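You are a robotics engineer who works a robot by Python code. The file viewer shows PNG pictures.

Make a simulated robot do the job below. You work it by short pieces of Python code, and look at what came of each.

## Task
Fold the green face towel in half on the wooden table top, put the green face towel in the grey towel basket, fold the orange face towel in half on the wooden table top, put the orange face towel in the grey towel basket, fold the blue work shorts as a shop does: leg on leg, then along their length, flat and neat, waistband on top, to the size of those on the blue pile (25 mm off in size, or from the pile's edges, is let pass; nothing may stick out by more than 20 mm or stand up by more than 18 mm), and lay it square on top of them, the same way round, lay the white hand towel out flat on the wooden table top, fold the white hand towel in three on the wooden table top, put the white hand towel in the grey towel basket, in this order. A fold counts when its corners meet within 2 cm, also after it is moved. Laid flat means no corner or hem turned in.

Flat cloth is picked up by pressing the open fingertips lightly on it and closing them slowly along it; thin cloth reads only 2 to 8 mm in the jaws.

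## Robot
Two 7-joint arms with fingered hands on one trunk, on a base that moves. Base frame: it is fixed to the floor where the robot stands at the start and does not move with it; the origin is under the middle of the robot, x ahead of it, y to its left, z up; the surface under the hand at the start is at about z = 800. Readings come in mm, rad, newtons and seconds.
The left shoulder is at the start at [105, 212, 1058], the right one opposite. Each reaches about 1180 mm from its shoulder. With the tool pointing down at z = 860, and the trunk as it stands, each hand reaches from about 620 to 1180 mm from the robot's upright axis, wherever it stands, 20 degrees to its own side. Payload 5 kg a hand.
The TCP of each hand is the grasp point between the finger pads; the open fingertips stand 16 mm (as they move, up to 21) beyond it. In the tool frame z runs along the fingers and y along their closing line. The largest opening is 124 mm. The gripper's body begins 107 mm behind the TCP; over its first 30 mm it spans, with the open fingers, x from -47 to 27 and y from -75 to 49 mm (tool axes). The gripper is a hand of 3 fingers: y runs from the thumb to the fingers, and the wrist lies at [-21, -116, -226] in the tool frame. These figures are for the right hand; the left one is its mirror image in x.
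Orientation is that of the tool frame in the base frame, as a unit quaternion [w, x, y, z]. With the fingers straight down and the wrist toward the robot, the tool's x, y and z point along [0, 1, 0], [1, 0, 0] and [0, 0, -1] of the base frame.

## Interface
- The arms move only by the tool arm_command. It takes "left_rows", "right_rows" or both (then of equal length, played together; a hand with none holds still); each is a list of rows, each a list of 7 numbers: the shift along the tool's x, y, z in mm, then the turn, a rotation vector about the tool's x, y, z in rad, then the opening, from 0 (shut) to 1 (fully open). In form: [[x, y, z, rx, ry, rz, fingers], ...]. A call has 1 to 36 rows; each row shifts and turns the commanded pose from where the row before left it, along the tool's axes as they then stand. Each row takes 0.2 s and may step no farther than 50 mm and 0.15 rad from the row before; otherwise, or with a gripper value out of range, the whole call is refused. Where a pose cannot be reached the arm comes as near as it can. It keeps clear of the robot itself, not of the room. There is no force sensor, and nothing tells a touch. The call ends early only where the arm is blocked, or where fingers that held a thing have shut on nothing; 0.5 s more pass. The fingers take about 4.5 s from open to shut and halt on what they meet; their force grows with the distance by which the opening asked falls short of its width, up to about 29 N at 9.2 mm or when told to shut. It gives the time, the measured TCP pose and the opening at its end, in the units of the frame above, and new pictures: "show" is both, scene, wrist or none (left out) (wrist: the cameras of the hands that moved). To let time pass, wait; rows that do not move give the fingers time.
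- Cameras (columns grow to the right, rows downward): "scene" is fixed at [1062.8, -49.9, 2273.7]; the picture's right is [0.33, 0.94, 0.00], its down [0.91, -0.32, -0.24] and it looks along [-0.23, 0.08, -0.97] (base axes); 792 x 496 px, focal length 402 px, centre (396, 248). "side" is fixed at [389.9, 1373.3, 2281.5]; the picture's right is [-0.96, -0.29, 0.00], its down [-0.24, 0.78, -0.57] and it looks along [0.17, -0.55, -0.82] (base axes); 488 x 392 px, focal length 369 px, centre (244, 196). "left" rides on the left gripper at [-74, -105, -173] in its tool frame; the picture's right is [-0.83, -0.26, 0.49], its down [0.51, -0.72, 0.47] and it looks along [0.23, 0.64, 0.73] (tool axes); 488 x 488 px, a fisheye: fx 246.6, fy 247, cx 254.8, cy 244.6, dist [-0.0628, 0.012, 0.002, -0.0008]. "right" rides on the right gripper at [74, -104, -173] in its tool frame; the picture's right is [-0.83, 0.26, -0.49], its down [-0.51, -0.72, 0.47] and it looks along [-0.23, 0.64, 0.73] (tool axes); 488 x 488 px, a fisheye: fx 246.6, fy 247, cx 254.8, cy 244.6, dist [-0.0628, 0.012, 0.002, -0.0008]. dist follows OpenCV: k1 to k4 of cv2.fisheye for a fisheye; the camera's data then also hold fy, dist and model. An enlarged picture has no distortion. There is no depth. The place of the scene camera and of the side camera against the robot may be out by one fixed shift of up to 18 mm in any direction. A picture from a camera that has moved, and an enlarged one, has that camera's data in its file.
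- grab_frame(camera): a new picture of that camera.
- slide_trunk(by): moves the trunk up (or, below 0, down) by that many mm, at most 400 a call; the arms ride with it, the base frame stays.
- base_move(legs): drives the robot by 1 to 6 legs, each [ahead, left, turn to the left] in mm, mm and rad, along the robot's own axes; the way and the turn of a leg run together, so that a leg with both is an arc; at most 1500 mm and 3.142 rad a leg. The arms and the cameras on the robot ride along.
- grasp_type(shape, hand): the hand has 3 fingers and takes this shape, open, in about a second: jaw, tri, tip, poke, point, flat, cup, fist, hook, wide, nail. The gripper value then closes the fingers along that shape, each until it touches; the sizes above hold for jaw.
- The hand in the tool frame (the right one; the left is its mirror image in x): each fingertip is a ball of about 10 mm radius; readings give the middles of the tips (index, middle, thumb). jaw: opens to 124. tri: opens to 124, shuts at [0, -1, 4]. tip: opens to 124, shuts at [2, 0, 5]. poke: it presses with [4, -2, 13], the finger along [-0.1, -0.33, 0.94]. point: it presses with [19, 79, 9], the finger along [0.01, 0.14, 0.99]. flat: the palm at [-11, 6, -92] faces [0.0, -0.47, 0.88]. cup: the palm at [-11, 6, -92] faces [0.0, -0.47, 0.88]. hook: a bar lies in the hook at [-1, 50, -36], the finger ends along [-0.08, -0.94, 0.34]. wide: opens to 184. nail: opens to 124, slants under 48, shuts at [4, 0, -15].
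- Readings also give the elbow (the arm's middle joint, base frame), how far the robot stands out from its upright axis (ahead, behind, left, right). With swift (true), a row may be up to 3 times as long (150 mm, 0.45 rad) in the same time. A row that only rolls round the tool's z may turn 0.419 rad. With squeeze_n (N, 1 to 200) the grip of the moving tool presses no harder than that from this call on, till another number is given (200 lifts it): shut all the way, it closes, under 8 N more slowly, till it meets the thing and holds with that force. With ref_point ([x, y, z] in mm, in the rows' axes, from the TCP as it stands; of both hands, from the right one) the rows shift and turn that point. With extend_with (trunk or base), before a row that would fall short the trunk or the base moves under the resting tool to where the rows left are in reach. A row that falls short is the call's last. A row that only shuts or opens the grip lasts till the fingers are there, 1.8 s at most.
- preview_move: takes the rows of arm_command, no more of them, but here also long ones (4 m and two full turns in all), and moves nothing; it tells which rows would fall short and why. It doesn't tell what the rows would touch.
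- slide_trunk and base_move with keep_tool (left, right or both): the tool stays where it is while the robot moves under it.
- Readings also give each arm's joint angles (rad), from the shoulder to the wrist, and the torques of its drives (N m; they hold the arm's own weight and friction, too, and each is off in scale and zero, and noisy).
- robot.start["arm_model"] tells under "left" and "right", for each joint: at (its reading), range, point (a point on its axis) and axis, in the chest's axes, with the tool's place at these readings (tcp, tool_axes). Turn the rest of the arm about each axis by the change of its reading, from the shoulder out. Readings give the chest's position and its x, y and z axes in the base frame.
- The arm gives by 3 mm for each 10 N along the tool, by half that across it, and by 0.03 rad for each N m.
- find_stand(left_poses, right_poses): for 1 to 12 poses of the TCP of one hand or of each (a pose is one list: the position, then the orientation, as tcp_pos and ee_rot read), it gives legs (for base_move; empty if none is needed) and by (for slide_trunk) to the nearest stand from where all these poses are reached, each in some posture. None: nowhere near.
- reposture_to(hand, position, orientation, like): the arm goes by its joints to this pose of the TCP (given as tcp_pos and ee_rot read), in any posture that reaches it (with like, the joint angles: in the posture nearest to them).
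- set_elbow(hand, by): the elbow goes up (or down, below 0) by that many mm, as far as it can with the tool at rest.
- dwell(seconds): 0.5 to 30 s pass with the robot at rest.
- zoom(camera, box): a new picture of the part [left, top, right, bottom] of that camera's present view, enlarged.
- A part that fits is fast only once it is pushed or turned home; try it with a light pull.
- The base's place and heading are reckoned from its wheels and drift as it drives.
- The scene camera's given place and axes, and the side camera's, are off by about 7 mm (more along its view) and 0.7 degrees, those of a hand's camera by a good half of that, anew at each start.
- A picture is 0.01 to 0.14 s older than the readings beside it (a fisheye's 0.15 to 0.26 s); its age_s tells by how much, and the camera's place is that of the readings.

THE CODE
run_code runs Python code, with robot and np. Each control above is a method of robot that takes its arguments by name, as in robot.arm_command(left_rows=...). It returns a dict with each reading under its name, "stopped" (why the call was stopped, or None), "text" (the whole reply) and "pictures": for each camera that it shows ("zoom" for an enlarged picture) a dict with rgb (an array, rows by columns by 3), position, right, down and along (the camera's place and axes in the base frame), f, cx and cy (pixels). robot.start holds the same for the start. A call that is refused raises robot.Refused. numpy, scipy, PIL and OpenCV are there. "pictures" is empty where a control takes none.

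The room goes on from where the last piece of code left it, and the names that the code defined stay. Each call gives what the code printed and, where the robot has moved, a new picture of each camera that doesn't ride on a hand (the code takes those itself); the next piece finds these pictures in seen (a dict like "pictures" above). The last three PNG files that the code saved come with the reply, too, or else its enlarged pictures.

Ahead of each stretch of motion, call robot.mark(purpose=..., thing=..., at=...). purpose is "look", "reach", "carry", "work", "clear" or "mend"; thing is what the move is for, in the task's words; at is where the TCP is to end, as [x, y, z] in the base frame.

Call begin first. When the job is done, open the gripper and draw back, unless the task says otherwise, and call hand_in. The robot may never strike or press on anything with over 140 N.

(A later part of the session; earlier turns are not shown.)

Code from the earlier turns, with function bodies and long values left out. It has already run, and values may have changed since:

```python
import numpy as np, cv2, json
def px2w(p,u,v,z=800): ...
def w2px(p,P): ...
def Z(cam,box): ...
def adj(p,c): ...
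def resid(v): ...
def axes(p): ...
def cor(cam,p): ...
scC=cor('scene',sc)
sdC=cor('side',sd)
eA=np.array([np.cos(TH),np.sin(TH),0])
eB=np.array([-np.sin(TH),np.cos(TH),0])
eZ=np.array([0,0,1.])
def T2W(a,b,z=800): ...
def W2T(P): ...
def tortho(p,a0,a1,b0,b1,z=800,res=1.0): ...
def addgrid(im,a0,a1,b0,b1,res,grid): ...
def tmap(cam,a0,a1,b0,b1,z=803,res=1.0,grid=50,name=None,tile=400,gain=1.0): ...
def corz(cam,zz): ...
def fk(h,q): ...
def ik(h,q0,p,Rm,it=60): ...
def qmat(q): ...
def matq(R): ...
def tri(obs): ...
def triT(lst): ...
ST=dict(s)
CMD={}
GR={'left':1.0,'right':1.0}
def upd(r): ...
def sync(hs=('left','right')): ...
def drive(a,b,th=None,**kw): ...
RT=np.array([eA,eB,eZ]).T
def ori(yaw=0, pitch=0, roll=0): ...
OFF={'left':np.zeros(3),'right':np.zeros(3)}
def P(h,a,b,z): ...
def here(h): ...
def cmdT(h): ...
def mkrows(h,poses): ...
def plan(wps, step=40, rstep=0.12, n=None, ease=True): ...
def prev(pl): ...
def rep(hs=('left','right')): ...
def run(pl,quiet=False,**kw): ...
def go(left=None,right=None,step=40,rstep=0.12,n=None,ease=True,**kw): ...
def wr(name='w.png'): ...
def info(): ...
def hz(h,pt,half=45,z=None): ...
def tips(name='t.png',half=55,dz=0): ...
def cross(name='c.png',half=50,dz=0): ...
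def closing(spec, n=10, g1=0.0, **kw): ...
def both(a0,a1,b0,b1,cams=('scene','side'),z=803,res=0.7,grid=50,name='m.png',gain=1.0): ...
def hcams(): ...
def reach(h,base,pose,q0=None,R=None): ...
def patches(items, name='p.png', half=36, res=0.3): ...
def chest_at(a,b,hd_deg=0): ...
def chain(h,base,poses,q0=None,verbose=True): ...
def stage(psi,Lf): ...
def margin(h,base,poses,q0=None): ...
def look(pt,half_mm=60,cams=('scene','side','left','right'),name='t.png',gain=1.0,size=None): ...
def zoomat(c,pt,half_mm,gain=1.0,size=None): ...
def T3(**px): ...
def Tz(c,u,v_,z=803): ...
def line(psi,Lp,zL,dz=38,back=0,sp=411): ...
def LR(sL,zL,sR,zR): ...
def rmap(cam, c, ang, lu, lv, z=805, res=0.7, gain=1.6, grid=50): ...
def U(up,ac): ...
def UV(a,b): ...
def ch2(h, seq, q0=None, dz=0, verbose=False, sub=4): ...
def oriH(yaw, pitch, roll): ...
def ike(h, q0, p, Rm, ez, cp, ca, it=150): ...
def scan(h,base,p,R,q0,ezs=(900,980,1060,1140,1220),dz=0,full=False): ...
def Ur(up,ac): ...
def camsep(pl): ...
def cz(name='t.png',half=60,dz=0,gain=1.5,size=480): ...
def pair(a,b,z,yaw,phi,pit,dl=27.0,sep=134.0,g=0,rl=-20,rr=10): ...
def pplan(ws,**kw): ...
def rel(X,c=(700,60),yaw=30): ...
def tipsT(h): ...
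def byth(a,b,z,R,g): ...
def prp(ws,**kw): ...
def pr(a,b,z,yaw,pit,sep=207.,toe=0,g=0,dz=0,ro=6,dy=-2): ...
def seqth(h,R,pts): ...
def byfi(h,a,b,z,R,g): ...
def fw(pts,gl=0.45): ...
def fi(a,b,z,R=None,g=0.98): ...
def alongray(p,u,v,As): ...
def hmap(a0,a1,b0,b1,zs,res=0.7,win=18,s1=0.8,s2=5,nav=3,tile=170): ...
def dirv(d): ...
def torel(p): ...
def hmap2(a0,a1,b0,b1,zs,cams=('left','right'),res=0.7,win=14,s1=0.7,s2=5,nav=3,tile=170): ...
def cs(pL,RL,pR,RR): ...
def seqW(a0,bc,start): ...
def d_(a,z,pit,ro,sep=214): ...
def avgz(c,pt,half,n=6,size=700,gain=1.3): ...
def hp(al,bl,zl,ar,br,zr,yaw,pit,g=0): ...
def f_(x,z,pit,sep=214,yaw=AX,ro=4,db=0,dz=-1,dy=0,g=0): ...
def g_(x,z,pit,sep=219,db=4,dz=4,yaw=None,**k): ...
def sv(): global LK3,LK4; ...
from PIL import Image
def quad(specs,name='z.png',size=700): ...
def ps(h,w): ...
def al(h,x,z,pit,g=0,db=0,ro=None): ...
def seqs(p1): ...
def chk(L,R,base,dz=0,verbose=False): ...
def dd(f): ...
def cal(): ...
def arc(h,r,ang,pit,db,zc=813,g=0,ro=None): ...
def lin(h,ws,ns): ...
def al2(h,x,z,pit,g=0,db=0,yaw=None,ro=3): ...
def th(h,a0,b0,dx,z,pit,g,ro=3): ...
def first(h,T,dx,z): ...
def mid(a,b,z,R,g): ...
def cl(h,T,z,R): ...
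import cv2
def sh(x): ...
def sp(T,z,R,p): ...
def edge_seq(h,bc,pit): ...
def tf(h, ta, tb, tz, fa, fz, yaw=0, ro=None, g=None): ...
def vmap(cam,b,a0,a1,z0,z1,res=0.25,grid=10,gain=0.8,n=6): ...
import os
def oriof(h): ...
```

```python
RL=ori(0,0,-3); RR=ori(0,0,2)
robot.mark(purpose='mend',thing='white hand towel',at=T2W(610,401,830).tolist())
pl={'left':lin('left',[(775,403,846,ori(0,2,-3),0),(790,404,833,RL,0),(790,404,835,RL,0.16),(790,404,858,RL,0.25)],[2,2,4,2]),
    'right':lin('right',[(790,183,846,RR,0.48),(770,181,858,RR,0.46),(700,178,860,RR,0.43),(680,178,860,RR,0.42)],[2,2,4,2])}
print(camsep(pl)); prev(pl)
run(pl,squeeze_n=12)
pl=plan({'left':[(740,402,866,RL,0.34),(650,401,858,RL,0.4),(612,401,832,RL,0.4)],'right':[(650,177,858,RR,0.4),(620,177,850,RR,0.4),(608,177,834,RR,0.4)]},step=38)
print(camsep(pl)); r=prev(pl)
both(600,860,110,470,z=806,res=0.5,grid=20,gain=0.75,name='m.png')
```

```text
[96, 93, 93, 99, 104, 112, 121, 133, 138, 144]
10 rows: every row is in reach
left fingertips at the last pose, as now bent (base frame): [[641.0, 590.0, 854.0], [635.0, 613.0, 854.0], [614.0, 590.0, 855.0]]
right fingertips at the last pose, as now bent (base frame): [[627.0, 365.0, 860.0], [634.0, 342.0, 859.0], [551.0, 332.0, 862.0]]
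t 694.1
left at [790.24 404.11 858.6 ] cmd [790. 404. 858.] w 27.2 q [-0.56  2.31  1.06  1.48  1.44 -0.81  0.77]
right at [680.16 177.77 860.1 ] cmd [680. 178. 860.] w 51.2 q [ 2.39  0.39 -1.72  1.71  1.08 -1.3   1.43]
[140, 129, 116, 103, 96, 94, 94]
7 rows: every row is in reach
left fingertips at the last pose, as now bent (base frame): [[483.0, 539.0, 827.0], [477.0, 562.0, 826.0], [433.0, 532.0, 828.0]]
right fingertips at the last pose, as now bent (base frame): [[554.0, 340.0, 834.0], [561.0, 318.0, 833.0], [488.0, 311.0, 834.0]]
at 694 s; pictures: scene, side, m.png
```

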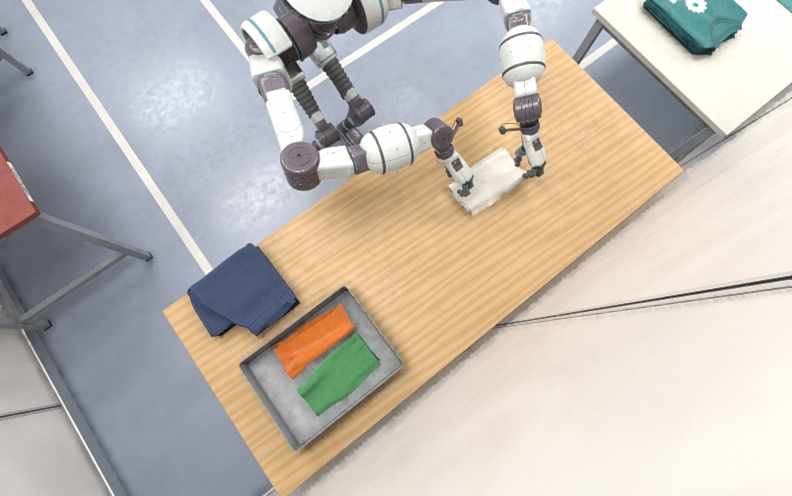

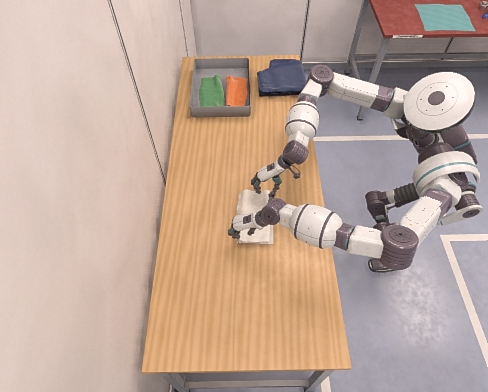

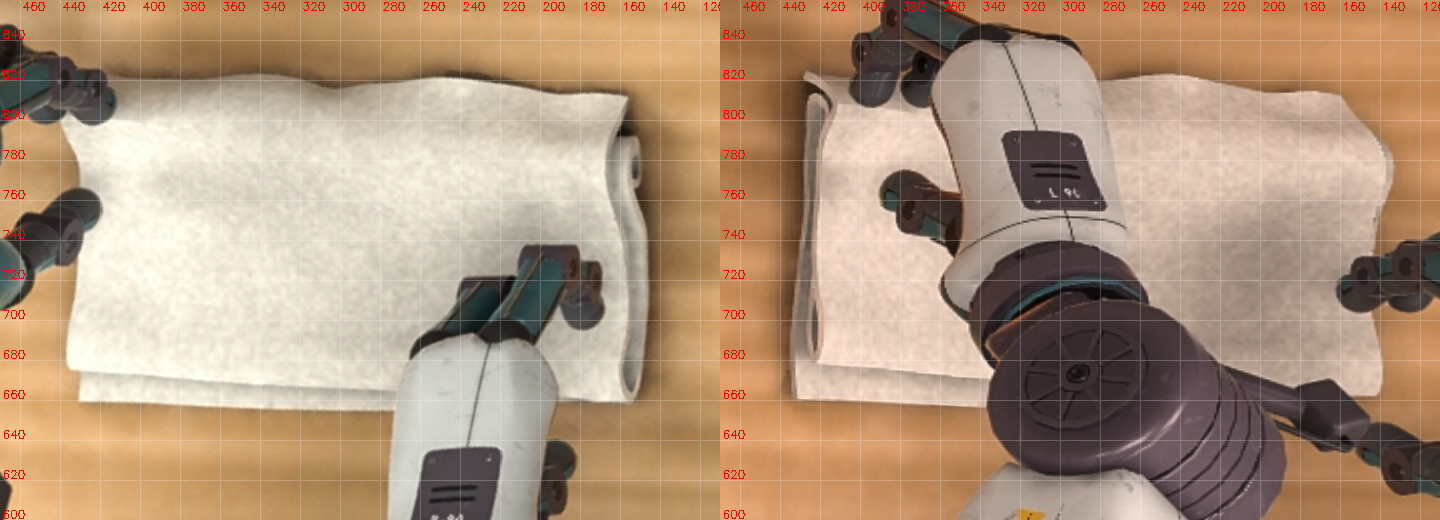

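```python
robot.mark(purpose='mend',thing='white hand towel',at=T2W(678,406,820).tolist())
g=0.4
pl=plan({'left':[(740,404,866,RL,0.34),(650,406,858,RL,g),byfi('left',652,409,826,RL,g)],'right':[(650,177,858,RR,g),(615,177,850,RR,g),byfi('right',640,174,828,RR,g)]},step=38)
print(camsep(pl)); run(pl)
pl={'left':lin('left',[byfi('left',655,409,816,RL,g),byfi('left',662,409,815.3,RL,g),byfi('left',692,409,815.3,RL,g)],[1,1,4]),
    'right':lin('right',[byfi('right',642,174,819,RR,g),byfi('right',650,174,818.3,RR,g),byfi('right',686,174,818.3,RR,g)],[1,1,4])}
run(pl); print(tipsT('left'),tipsT('right'))
quad([('left',(680,400,810),80,1.0),('right',(675,180,810),80,1.1),('side',(690,420,815),70,0.85),('scene',(690,160,815),70,0.8)])
```

```text
[140, 131, 120, 110, 103, 100, 99]
t 696.0
left at [617.29 406.18 831.4 ] cmd [617.2  405.77 831.18] w 46.3 q [-0.46  2.01  1.    2.    1.15 -0.92  1.05]
right at [605.54 176.68 833.1 ] cmd [605.2  177.32 833.12] w 49.8 q [ 2.39  0.43 -1.75  1.91  1.02 -1.36  1.59]
t 697.7
left at [658.   406.03 820.2 ] cmd [657.2  405.77 820.48] w 46.3 q [-0.49  2.09  0.99  1.89  1.18 -0.86  1.02]
right at [651.6  176.54 823.2 ] cmd [651.2  177.32 823.42] w 49.6 q [ 2.36  0.41 -1.75  1.79  1.02 -1.3   1.51]
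[[691.3 398.  815.7]
 [693.2 421.1 814.5]
 [622.9 405.2 815.5]] [[686.2 184.5 818.1]
 [685.9 161.2 817.7]
 [615.9 176.  819.3]]
at 698 s; pictures: scene, side, z.png
```

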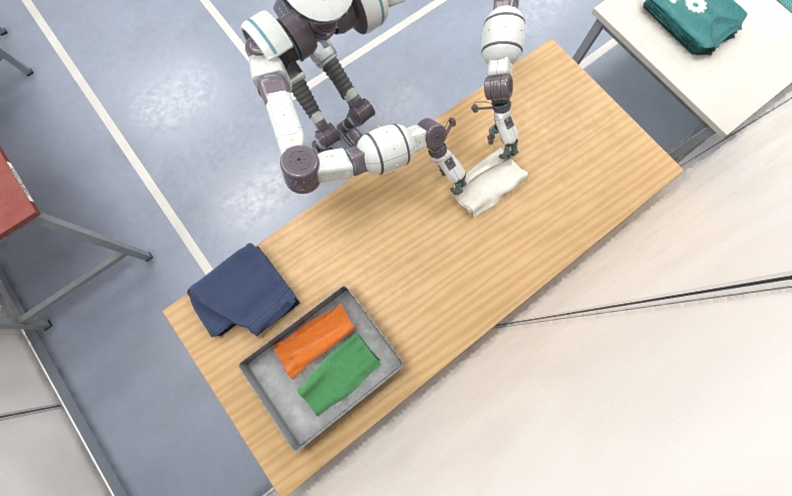

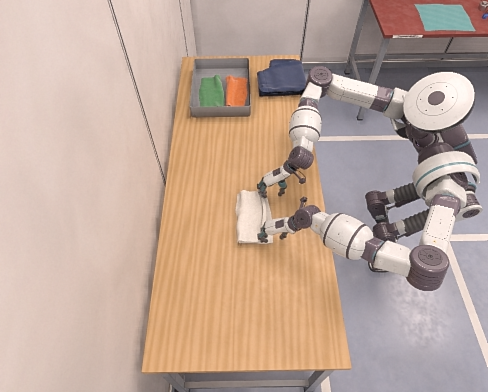

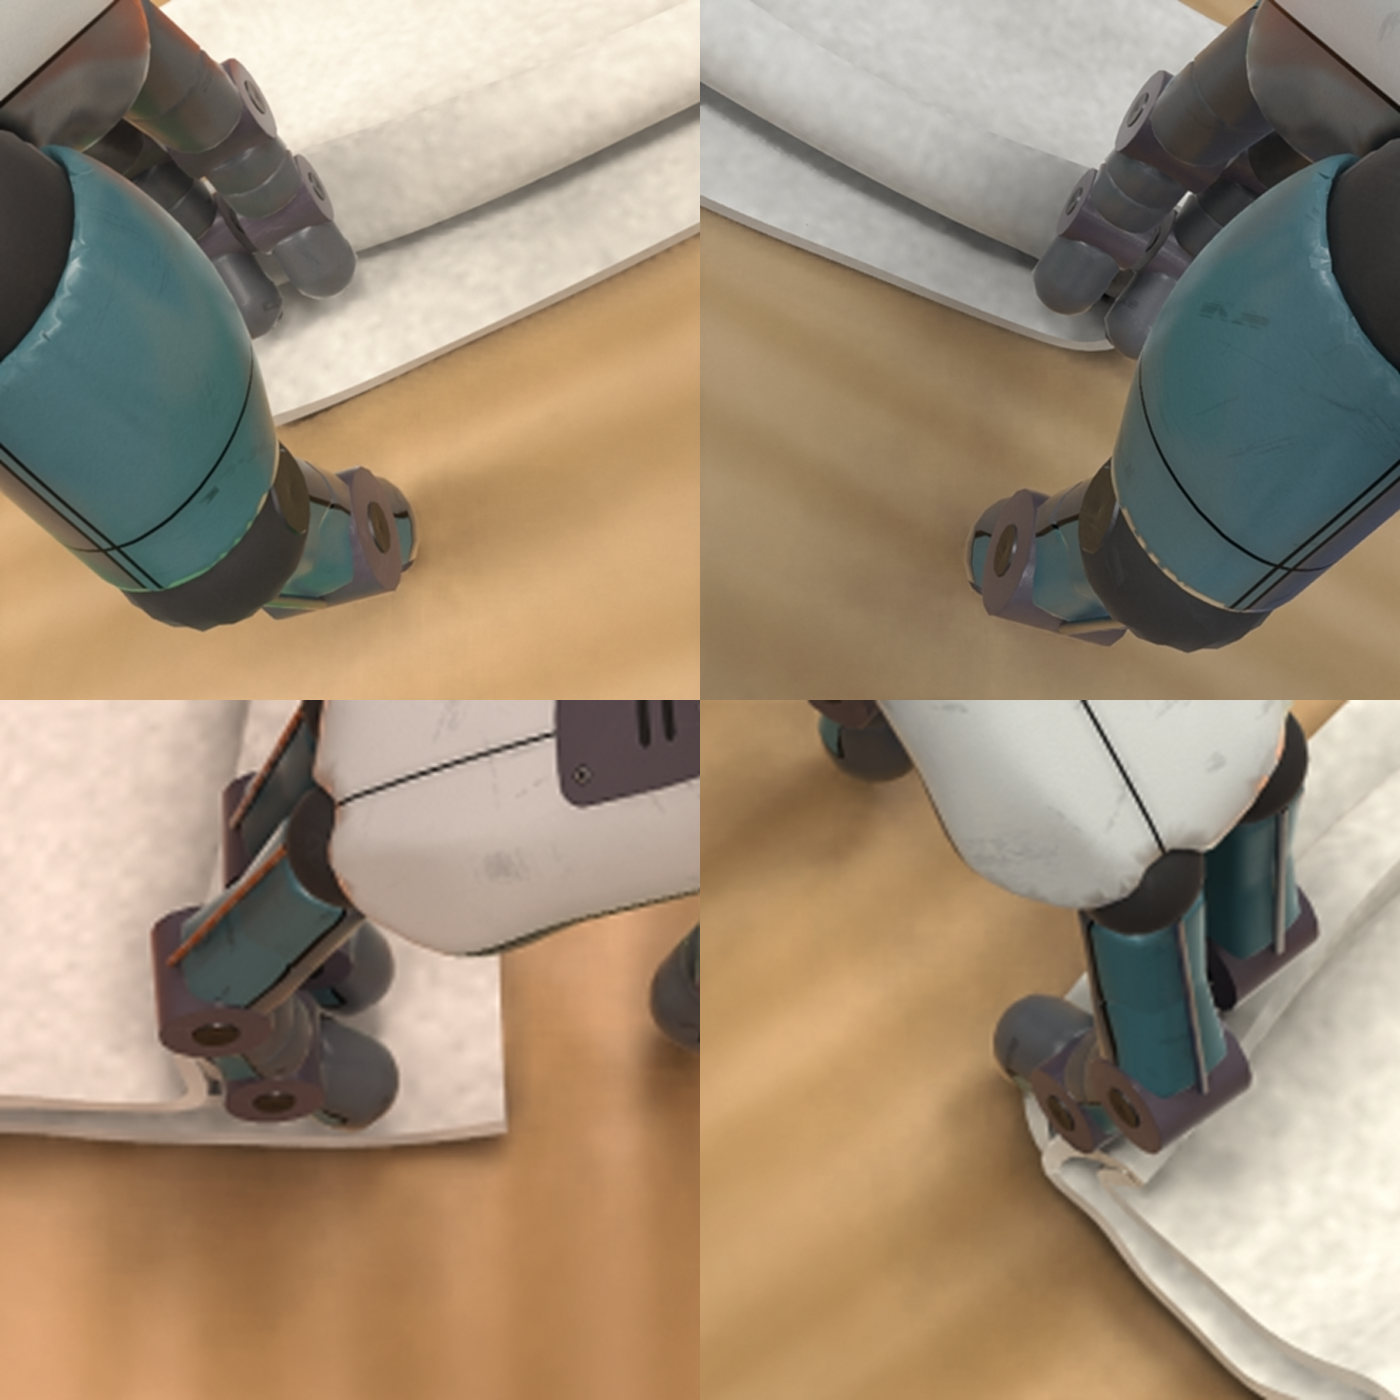

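```python
quad([('right',(688,175,810),40,1.2),('left',(688,190,812),50,1.0),('side',(690,170,815),45,0.85),('scene',(700,160,815),45,0.9)])
both(620,780,110,290,cams=('right','side','scene'),z=803,res=0.4,grid=20,gain=0.85,name='m.png')
```

```text
at 698 s; pictures: z.png, m.png
```

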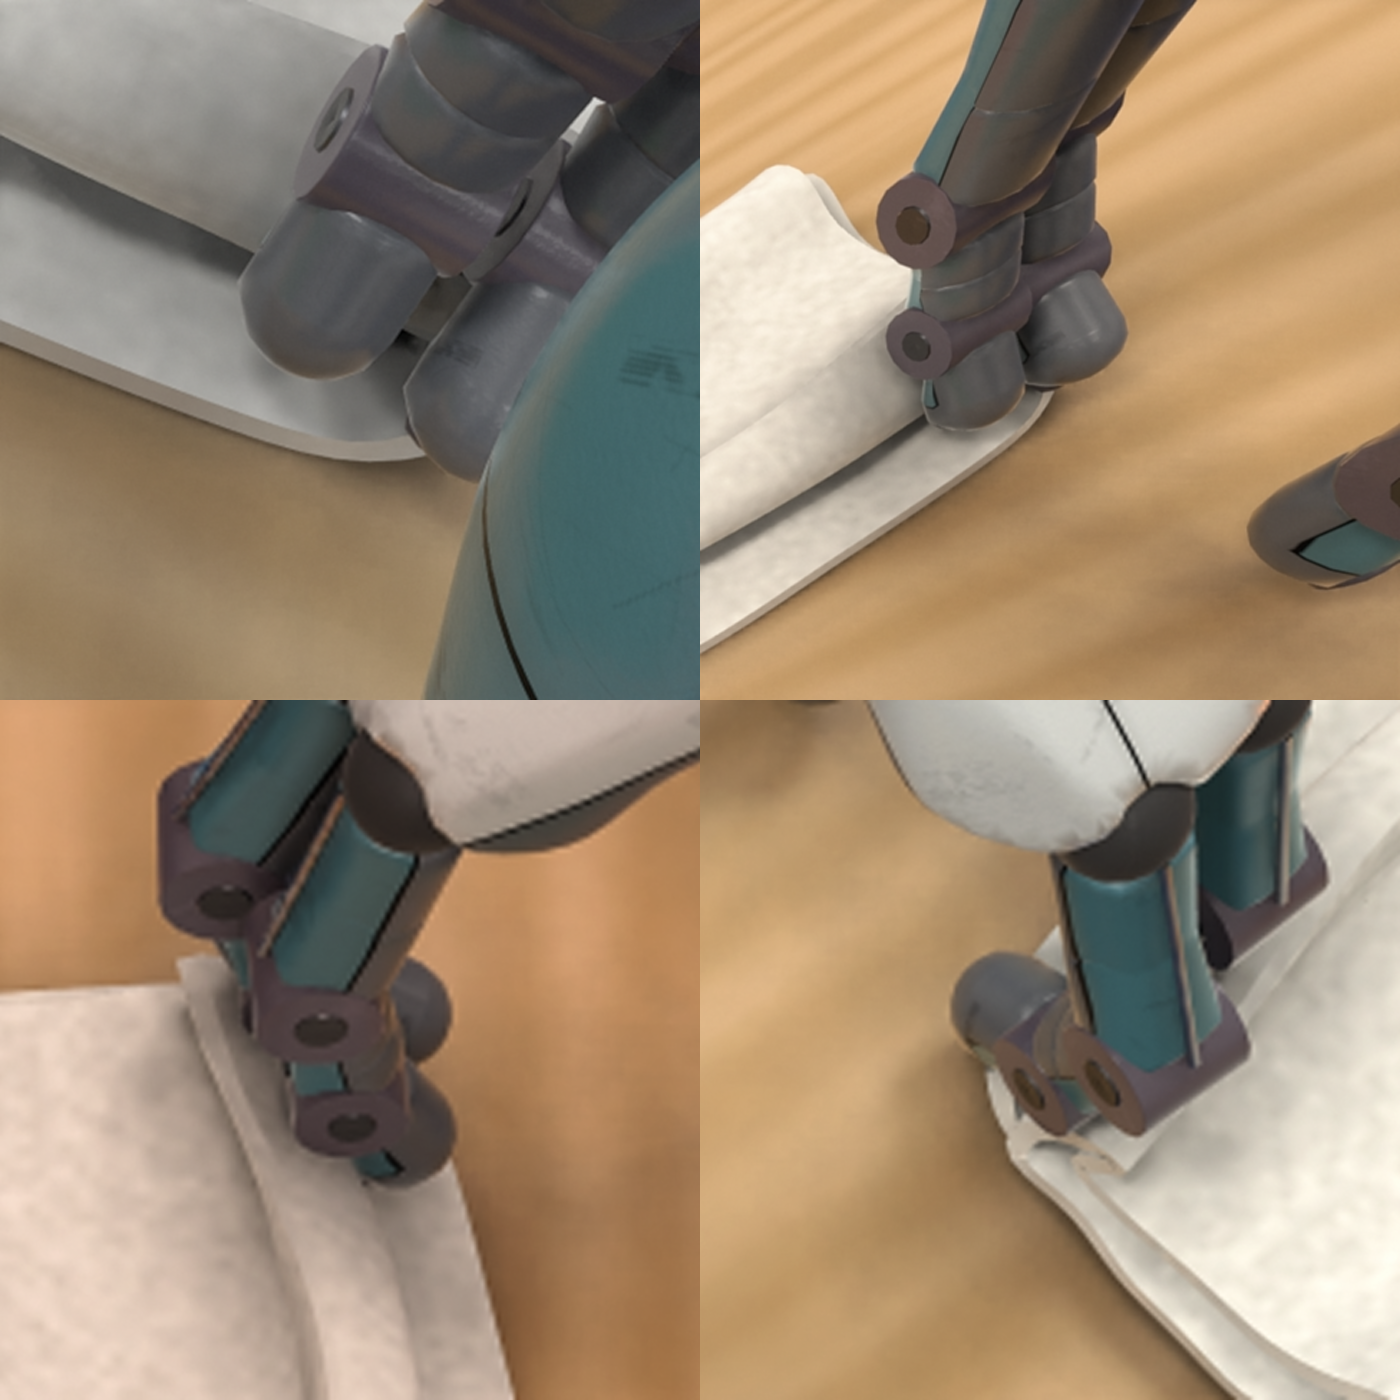

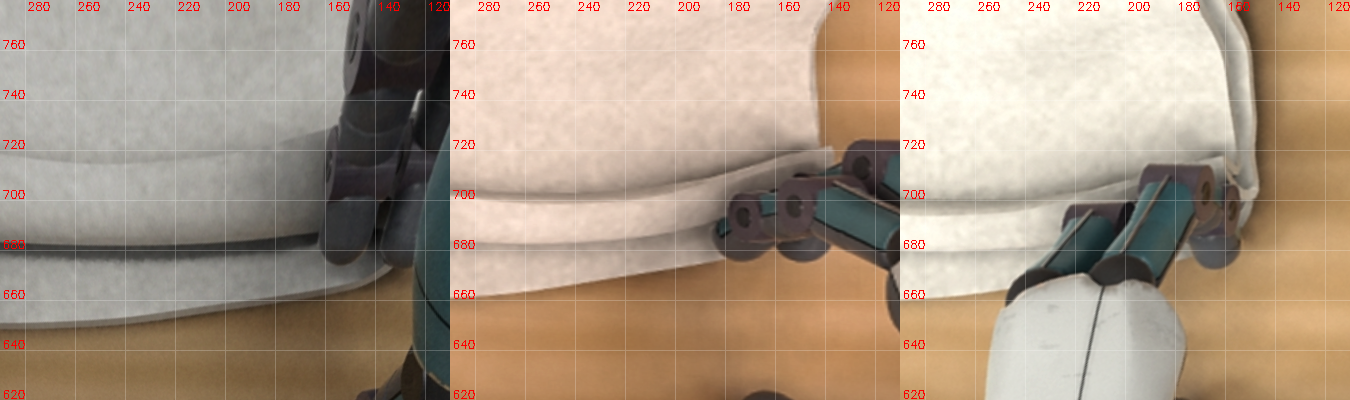

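```python
g=0.4
pl={'left':lin('left',[byfi('left',696,409,815.3,RL,g),byfi('left',704,409,815.3,RL,g),byfi('left',714,409,815.3,RL,g)],[3,3,3]),
    'right':lin('right',[byfi('right',676,177,821,RR,g),byfi('right',677,178,825,RR,g),byfi('right',697,178,824,RR,g),byfi('right',706,178,820.5,RR,g),byfi('right',716,178,820,RR,g)],[2,1,3,1,2])}
run(pl); print(tipsT('left'),tipsT('right'))
quad([('left',(690,400,810),80,1.0),('right',(690,180,810),80,1.1),('side',(700,420,815),70,0.85),('scene',(705,160,815),60,0.85)])
both(620,860,110,470,cams=('scene','side'),z=803,res=0.5,grid=20,gain=0.75,name='m.png')
```

```text
t 700.0
left at [679.58 405.36 820.6 ] cmd [679.2  405.77 820.48] w 46.3 q [-0.5   2.13  0.99  1.83  1.21 -0.84  1.  ]
right at [681.14 181.24 825.  ] cmd [681.2  181.32 825.12] w 49.7 q [ 2.36  0.38 -1.74  1.7   1.03 -1.27  1.46]
[[712.9 397.3 816.1]
 [714.8 420.5 814.9]
 [644.5 404.5 815.9]] [[715.  188.8 820.2]
 [716.6 165.6 819. ]
 [645.4 180.7 821.1]]
at 700 s; pictures: scene, side, z.png, m.png
```

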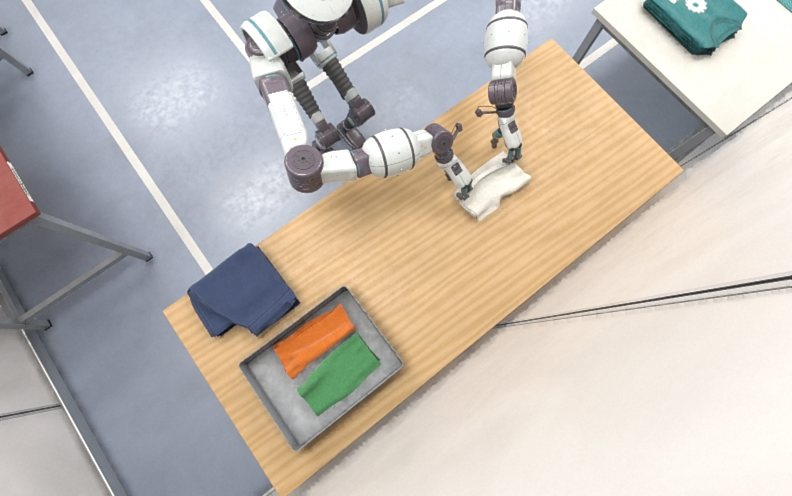

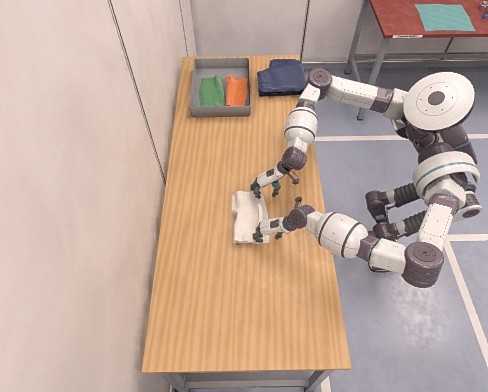

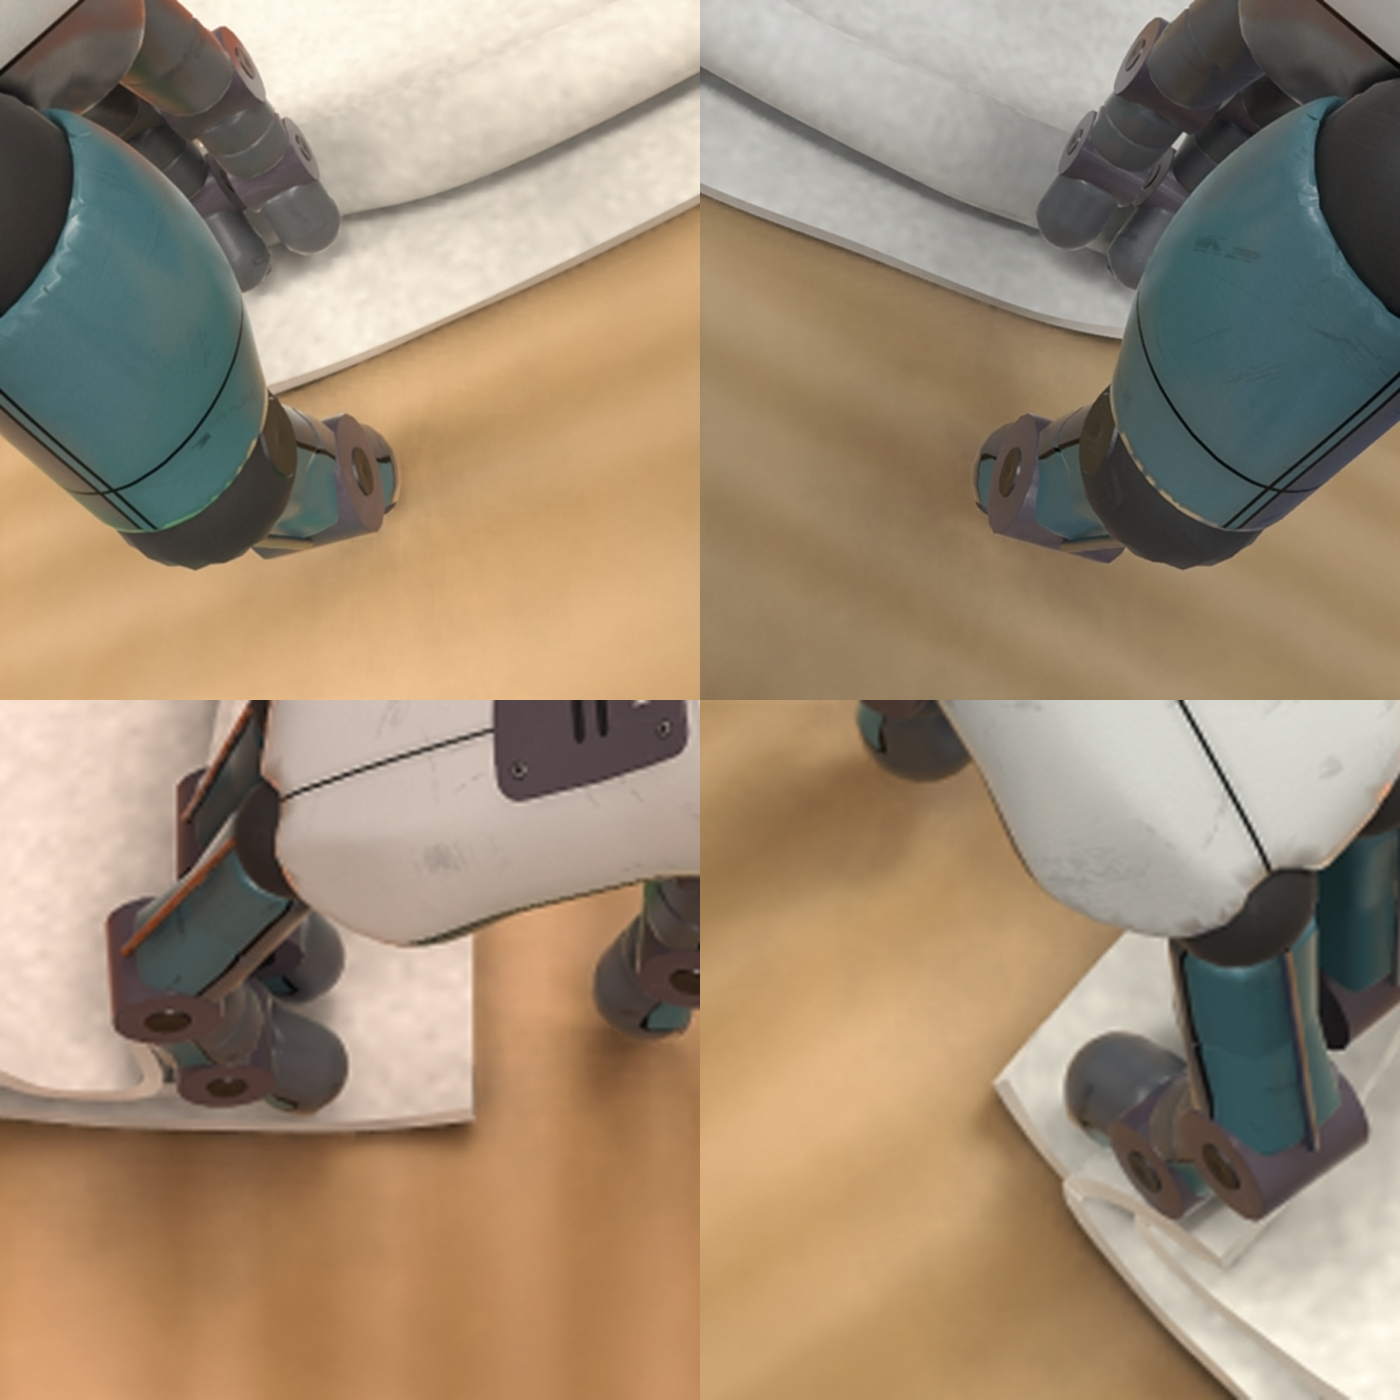

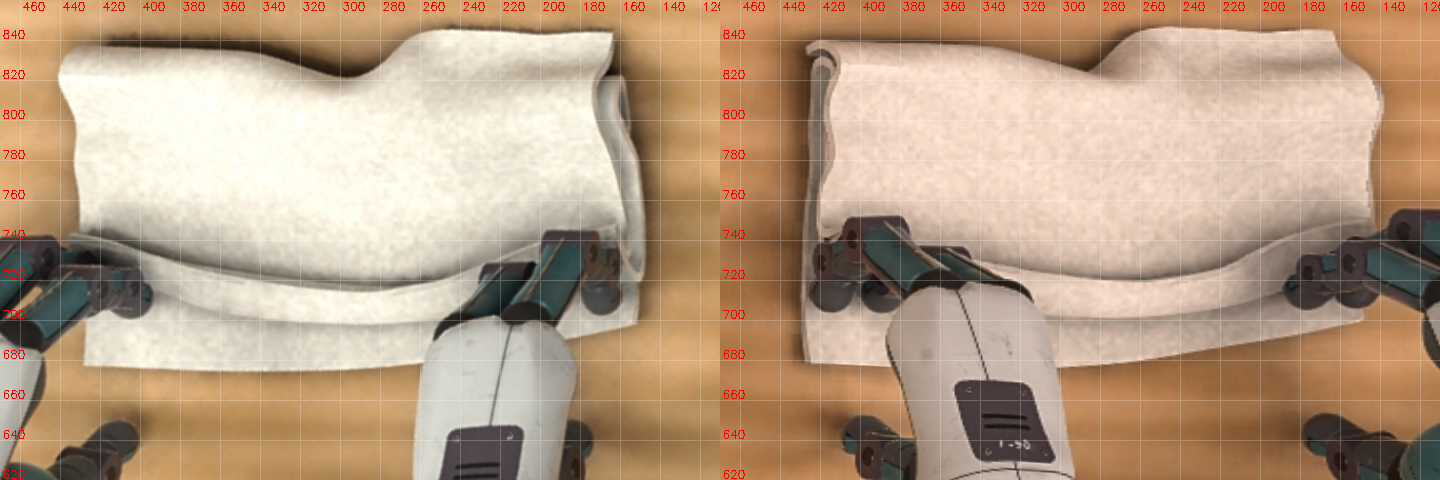

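```python
def seqF(h,bc):
    s=1 if h=='left' else -1
    b=bc+s*112; ro=-3 if h=='left' else 2
    return [(440,b,820,ori(0,-3,ro)),(372,b,820,ori(0,-3,ro)),(385,b,800,ori(0,55,ro)),(398,b,803,ori(0,55,ro)),(470,b,1000,ori(0,40,ro)),(480,b,1290,ori(0,35,ro)),(440,b,1260,ori(0,35,ro)),(590,b,1100,ori(0,20,ro)),(430,b,950,ori(0,0,ro)),(570,b,835,ori(0,-15,ro)),(600,b,880,ori(0,-5,ro)),(440,b,830,ori(0,0,ro)),(372,b,828,ori(0,0,ro)),(380,b,795,ori(0,65,ro)),(398,b,803,ori(0,65,ro)),(450,b,1040,ori(0,40,ro))]
for ba in (-320,-360,-400):
    for bc in (110,160,210,290):
        print(ba,bc,chk(seqF('left',bc),seqF('right',bc),(ba,68,0)))
```

```text
-320 110 [np.float64(0.09), np.float64(0.12)]
-320 160 [np.float64(0.09), np.float64(0.1)]
-320 210 [np.float64(0.11), np.float64(0.03)]
-320 290 [np.float64(0.16), np.float64(-0.07)]
-360 110 [np.float64(-0.01), np.float64(0.21)]
-360 160 [np.float64(0.08), np.float64(0.21)]
-360 210 [np.float64(0.13), np.float64(0.12)]
-360 290 [np.float64(0.2), np.float64(0.03)]
-400 110 [np.float64(-0.12), np.float64(0.31)]
-400 160 [np.float64(-0.04), np.float64(0.29)]
-400 210 [np.float64(0.06), np.float64(0.23)]
-400 290 [np.float64(0.12), np.float64(0.15)]
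at 700 s; pictures: none, as the robot has not moved
```

```python
g=0.4; RLd=ori(0,-3,-3); RRd=ori(0,-3,2)
robot.mark(purpose='mend',thing='white hand towel',at=T2W(410,312,820).tolist())
pl={'left':lin('left',[byfi('left',714,409,810.3,RLd,g),byfi('left',708,403,810.3,RLd,g),byfi('left',650,322,810.3,RLd,g),byfi('left',644,314,810.3,RLd,g)],[2,1,4,1]),
    'right':lin('right',[byfi('right',716,178,813.3,RRd,g),byfi('right',708,172,813.3,RRd,g),byfi('right',638,91,813.3,RRd,g),byfi('right',630,83,813.3,RRd,g)],[2,1,4,1])}
print(camsep(pl)); run(pl); print(tipsT('left'),tipsT('right')); info()
quad([('left',(620,305,810),80,1.0),('right',(610,90,810),80,1.1),('side',(630,320,815),70,0.85),('scene',(625,70,815),60,0.85)])
both(560,800,20,380,cams=('scene','side'),z=803,res=0.5,grid=20,gain=0.75,name='m.png')
```

```text
[95, 95, 94, 94, 94, 95, 95, 95]
t 702.2
left at [609.66 311.34 817.8 ] cmd [609.52 310.77 817.29] w 48.4 q [-0.5   2.18  1.02  2.04  1.13 -0.97  1.26]
right at [595.4   85.87 820.3 ] cmd [595.52  86.32 820.23] w 48.9 q [ 2.38  0.62 -1.76  2.    1.04 -1.31  1.5 ]
[[642.8 303.3 811.9]
 [643.  325.3 812.1]
 [573.3 310.6 814.9]] [[628.6  95.3 813.8]
 [629.2  70.9 813.4]
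 [559.6  85.4 818.1]]
left dz 0.5 at [609.66 311.34 817.8 ] w 48.4 tips [[-7.8, 33.3, 5.0], [14.1, 33.6, 3.6], [-0.5, -36.2, 4.4]] tau [31.32, 8.22, 16.53, -5.5, -0.51, 0.97]
right dz 0.1 at [595.4   85.87 820.3 ] w 48.9 tips [[9.2, 33.5, 5.2], [-15.2, 34.1, 4.7], [-0.6, -35.7, 3.9]] tau [38.69, -1.5, 16.41, -2.2, -0.75, 0.07]
at 702 s; pictures: scene, side, z.png, m.png
```

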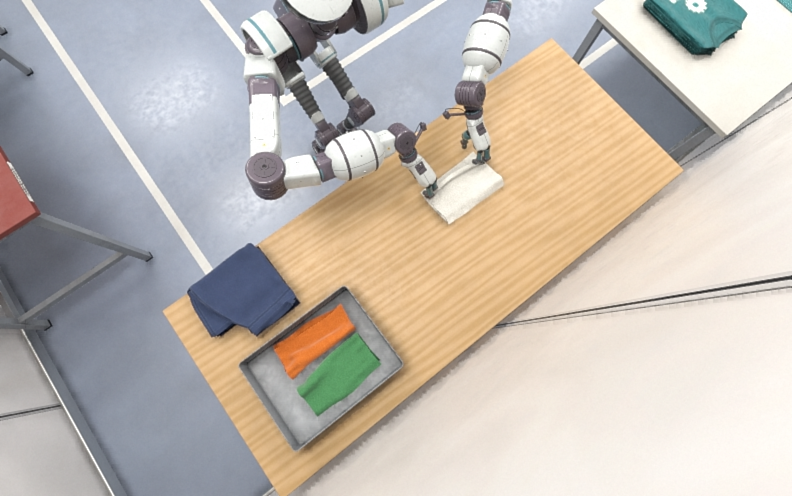

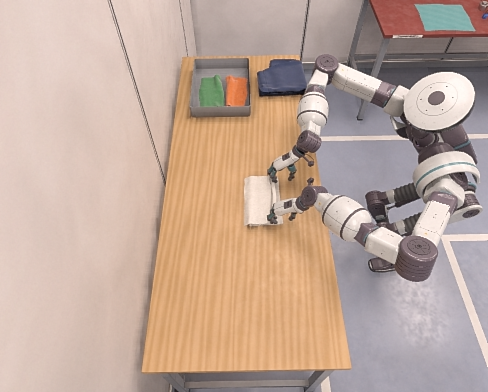

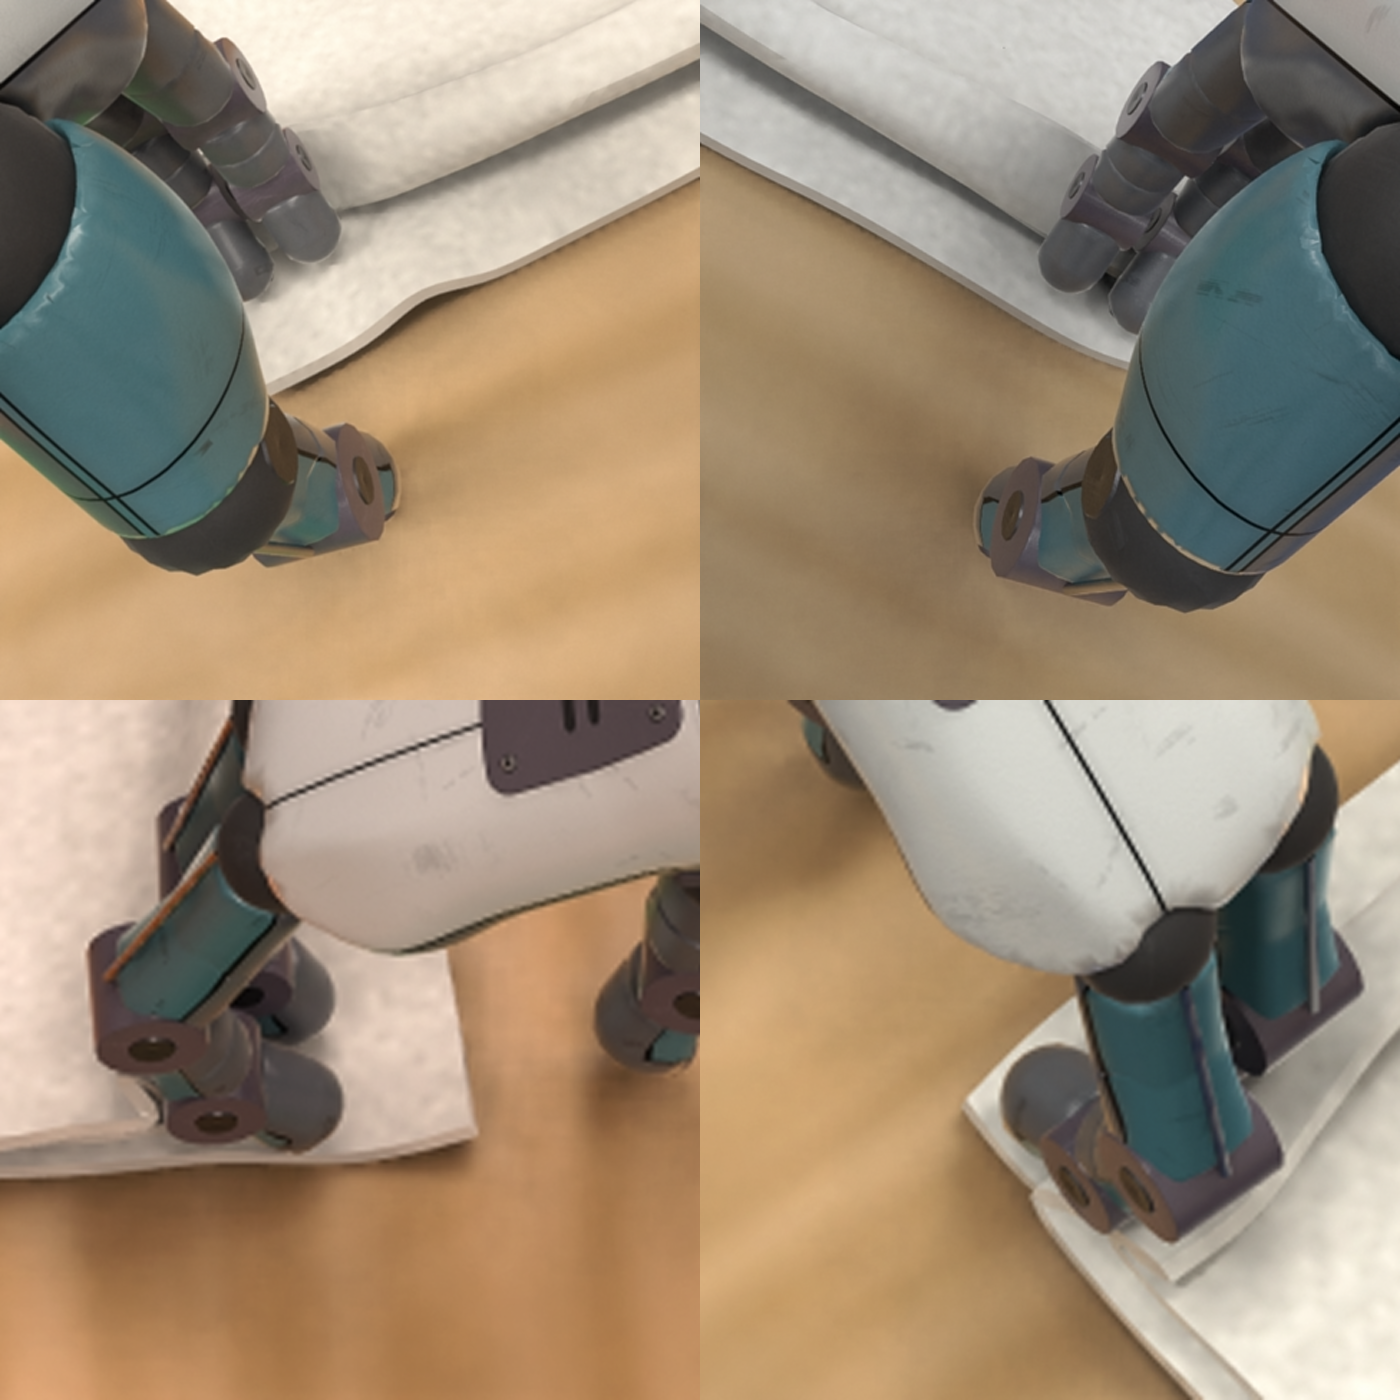

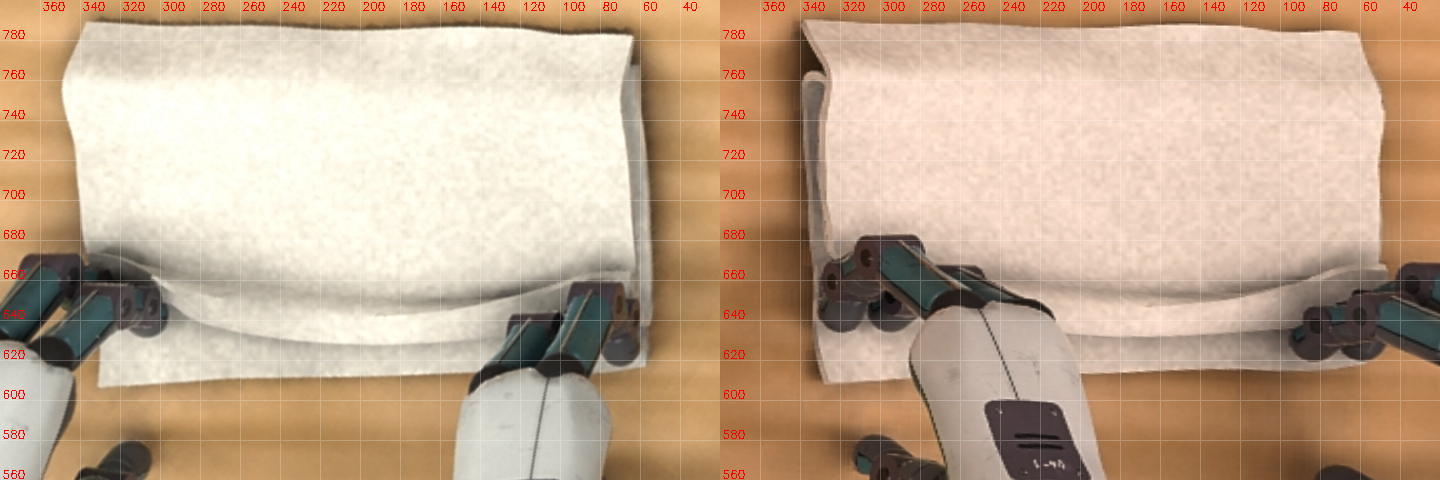

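```python
g=0.4
pl={'right':lin('right',[byfi('right',630,84,817.5,RRd,g),byfi('right',643,86,817.5,RRd,g),byfi('right',643,86,811,RRd,g)],[1,3,2])}
run(pl); print(tipsT('right')); info()
quad([('right',(625,90,810),60,1.1),('scene',(635,70,815),60,0.85)])
both(560,800,20,380,cams=('scene','side'),z=803,res=0.5,grid=20,gain=0.75,name='m.png')
```

```text
t 703.8
right at [608.51  88.59 819.6 ] cmd [608.52  89.32 817.93] w 49.3 q [ 2.37  0.61 -1.76  1.96  1.05 -1.3   1.48]
[[641.7  98.  813.1]
 [642.6  72.2 813.1]
 [572.7  88.1 817.4]]
left dz 0.9 at [609.45 310.98 818.2 ] w 48.7 tips [[-8.4, 34.6, 4.9], [16.7, 34.3, 4.8], [-0.5, -36.2, 4.4]] tau [31.34, 7.41, 16.59, -5.7, -0.56, 0.85]
right dz 1.7 at [608.51  88.59 819.6 ] w 49.3 tips [[9.2, 33.5, 5.2], [-16.6, 34.4, 4.3], [-0.6, -35.7, 3.9]] tau [38.04, -0.61, 16.09, -1.74, -1.11, 0.28]
at 704 s; pictures: scene, side, z.png, m.png
```

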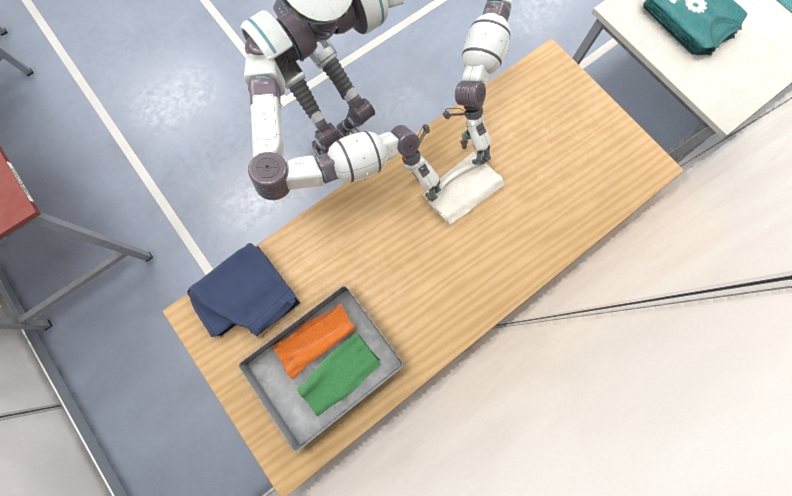

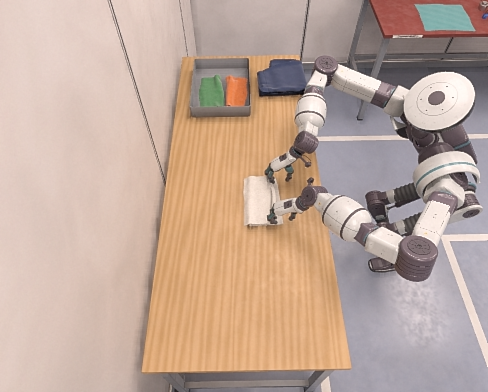

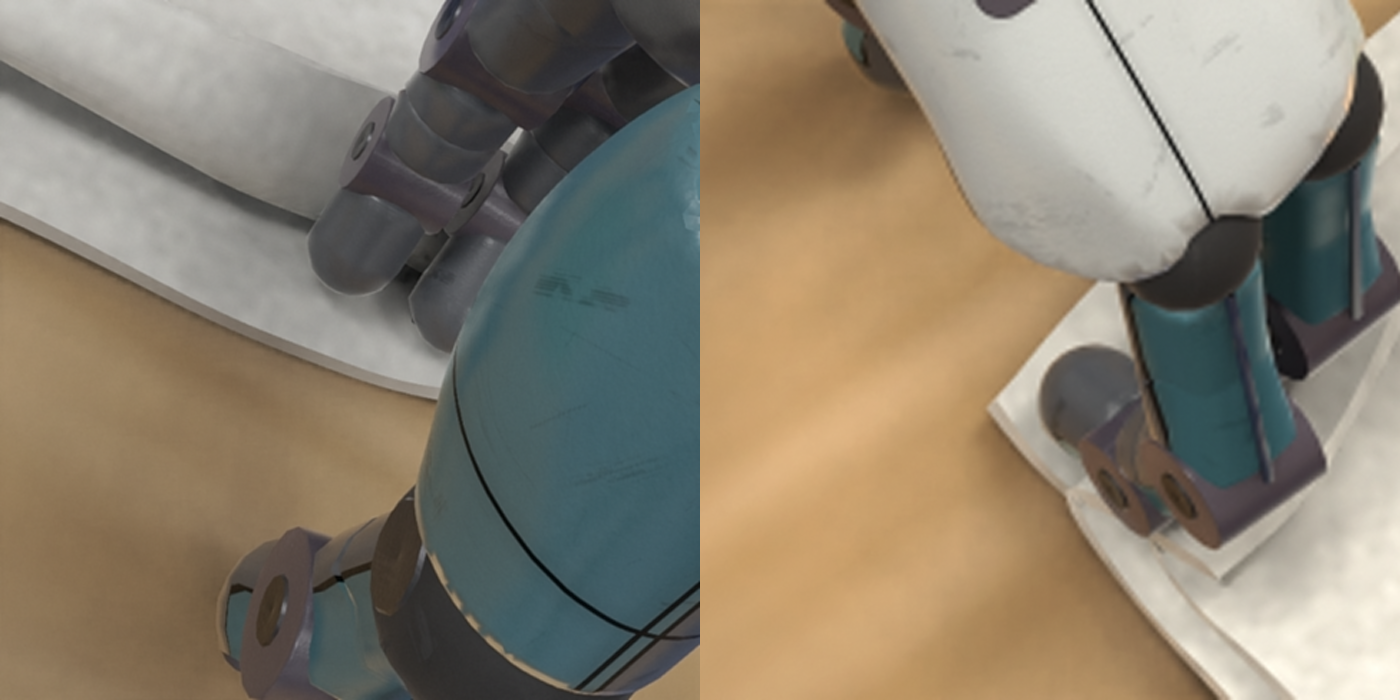

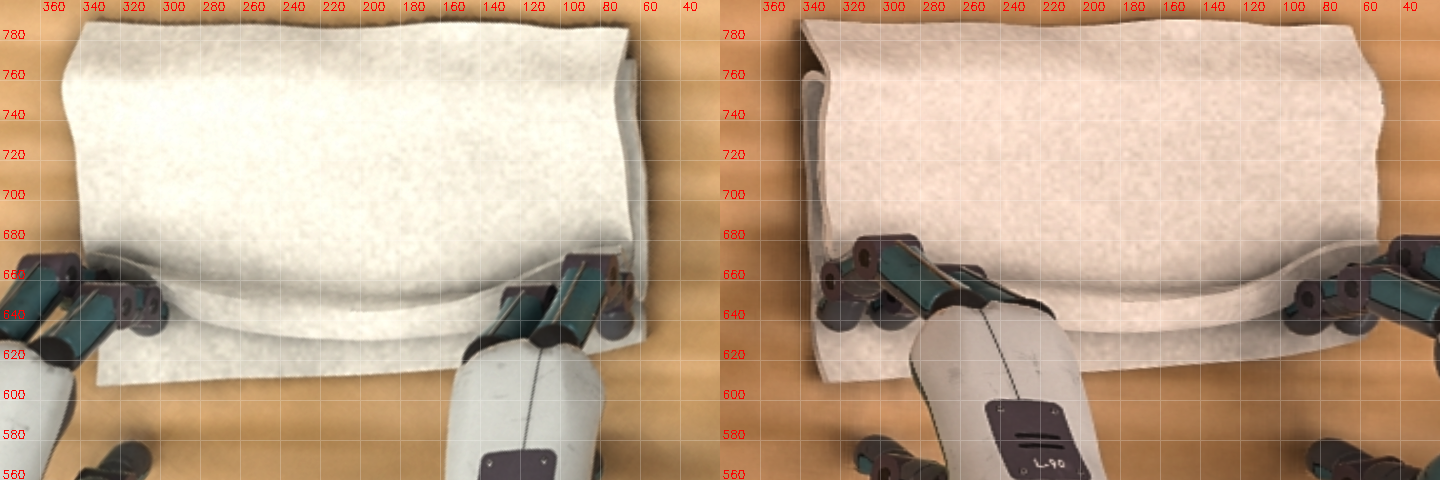

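```python
x,y,hd=ST['robot x, y, heading']
r=drive(-360,68,th=hd)
print(r['text'][:300]); print(tipsT('left'),tipsT('right')); info()
cal()
both(340,620,20,380,cams=('scene','side'),z=803,res=0.5,grid=20,gain=0.75,name='m.png')
quad([('left',(425,305,805),80,1.0),('right',(425,90,805),80,1.1)])
```

```text
base [-359.41   69.23] 0.5835789875947649 None
clock: 706.0
left_tcp_pos: [284.5, 394.2, 817.9]
left_ee_rot: [0.008, 0.59, 0.807, -0.034]
left_width: 48.3
left_shape: jaw
left_fingertips: [[-7.5, 33.6, 5.8], [14.8, 35.1, 5.0], [-0.5, -36.2, 4.4]]
left_joint angles: [-0.496, 2.183, 1.021, 2.033, 1.129, -0.972, 1.253]
left_joint torques: [32.71, 8
[[437.  306.8 811. ]
 [438.3 329.1 810.5]
 [367.3 313.5 815.2]] [[438.3 100.7 812.6]
 [437.8  77.  812.5]
 [367.8  91.5 817.1]]
left dz 0.0 at [403.61 314.42 817.9 ] w 48.3 tips [[-7.5, 33.6, 5.8], [14.8, 35.1, 5.0], [-0.5, -36.2, 4.4]] tau [32.71, 8.1, 17.28, -5.38, -0.6, 0.97]
right dz 0.0 at [403.65  92.14 819.3 ] w 49.3 tips [[8.2, 35.0, 5.3], [-15.5, 34.3, 4.6], [-0.6, -35.7, 3.9]] tau [38.69, -1.73, 15.02, -0.74, -1.02, 0.19]
at 706 s; pictures: scene, side, p.png, m.png, z.png
```

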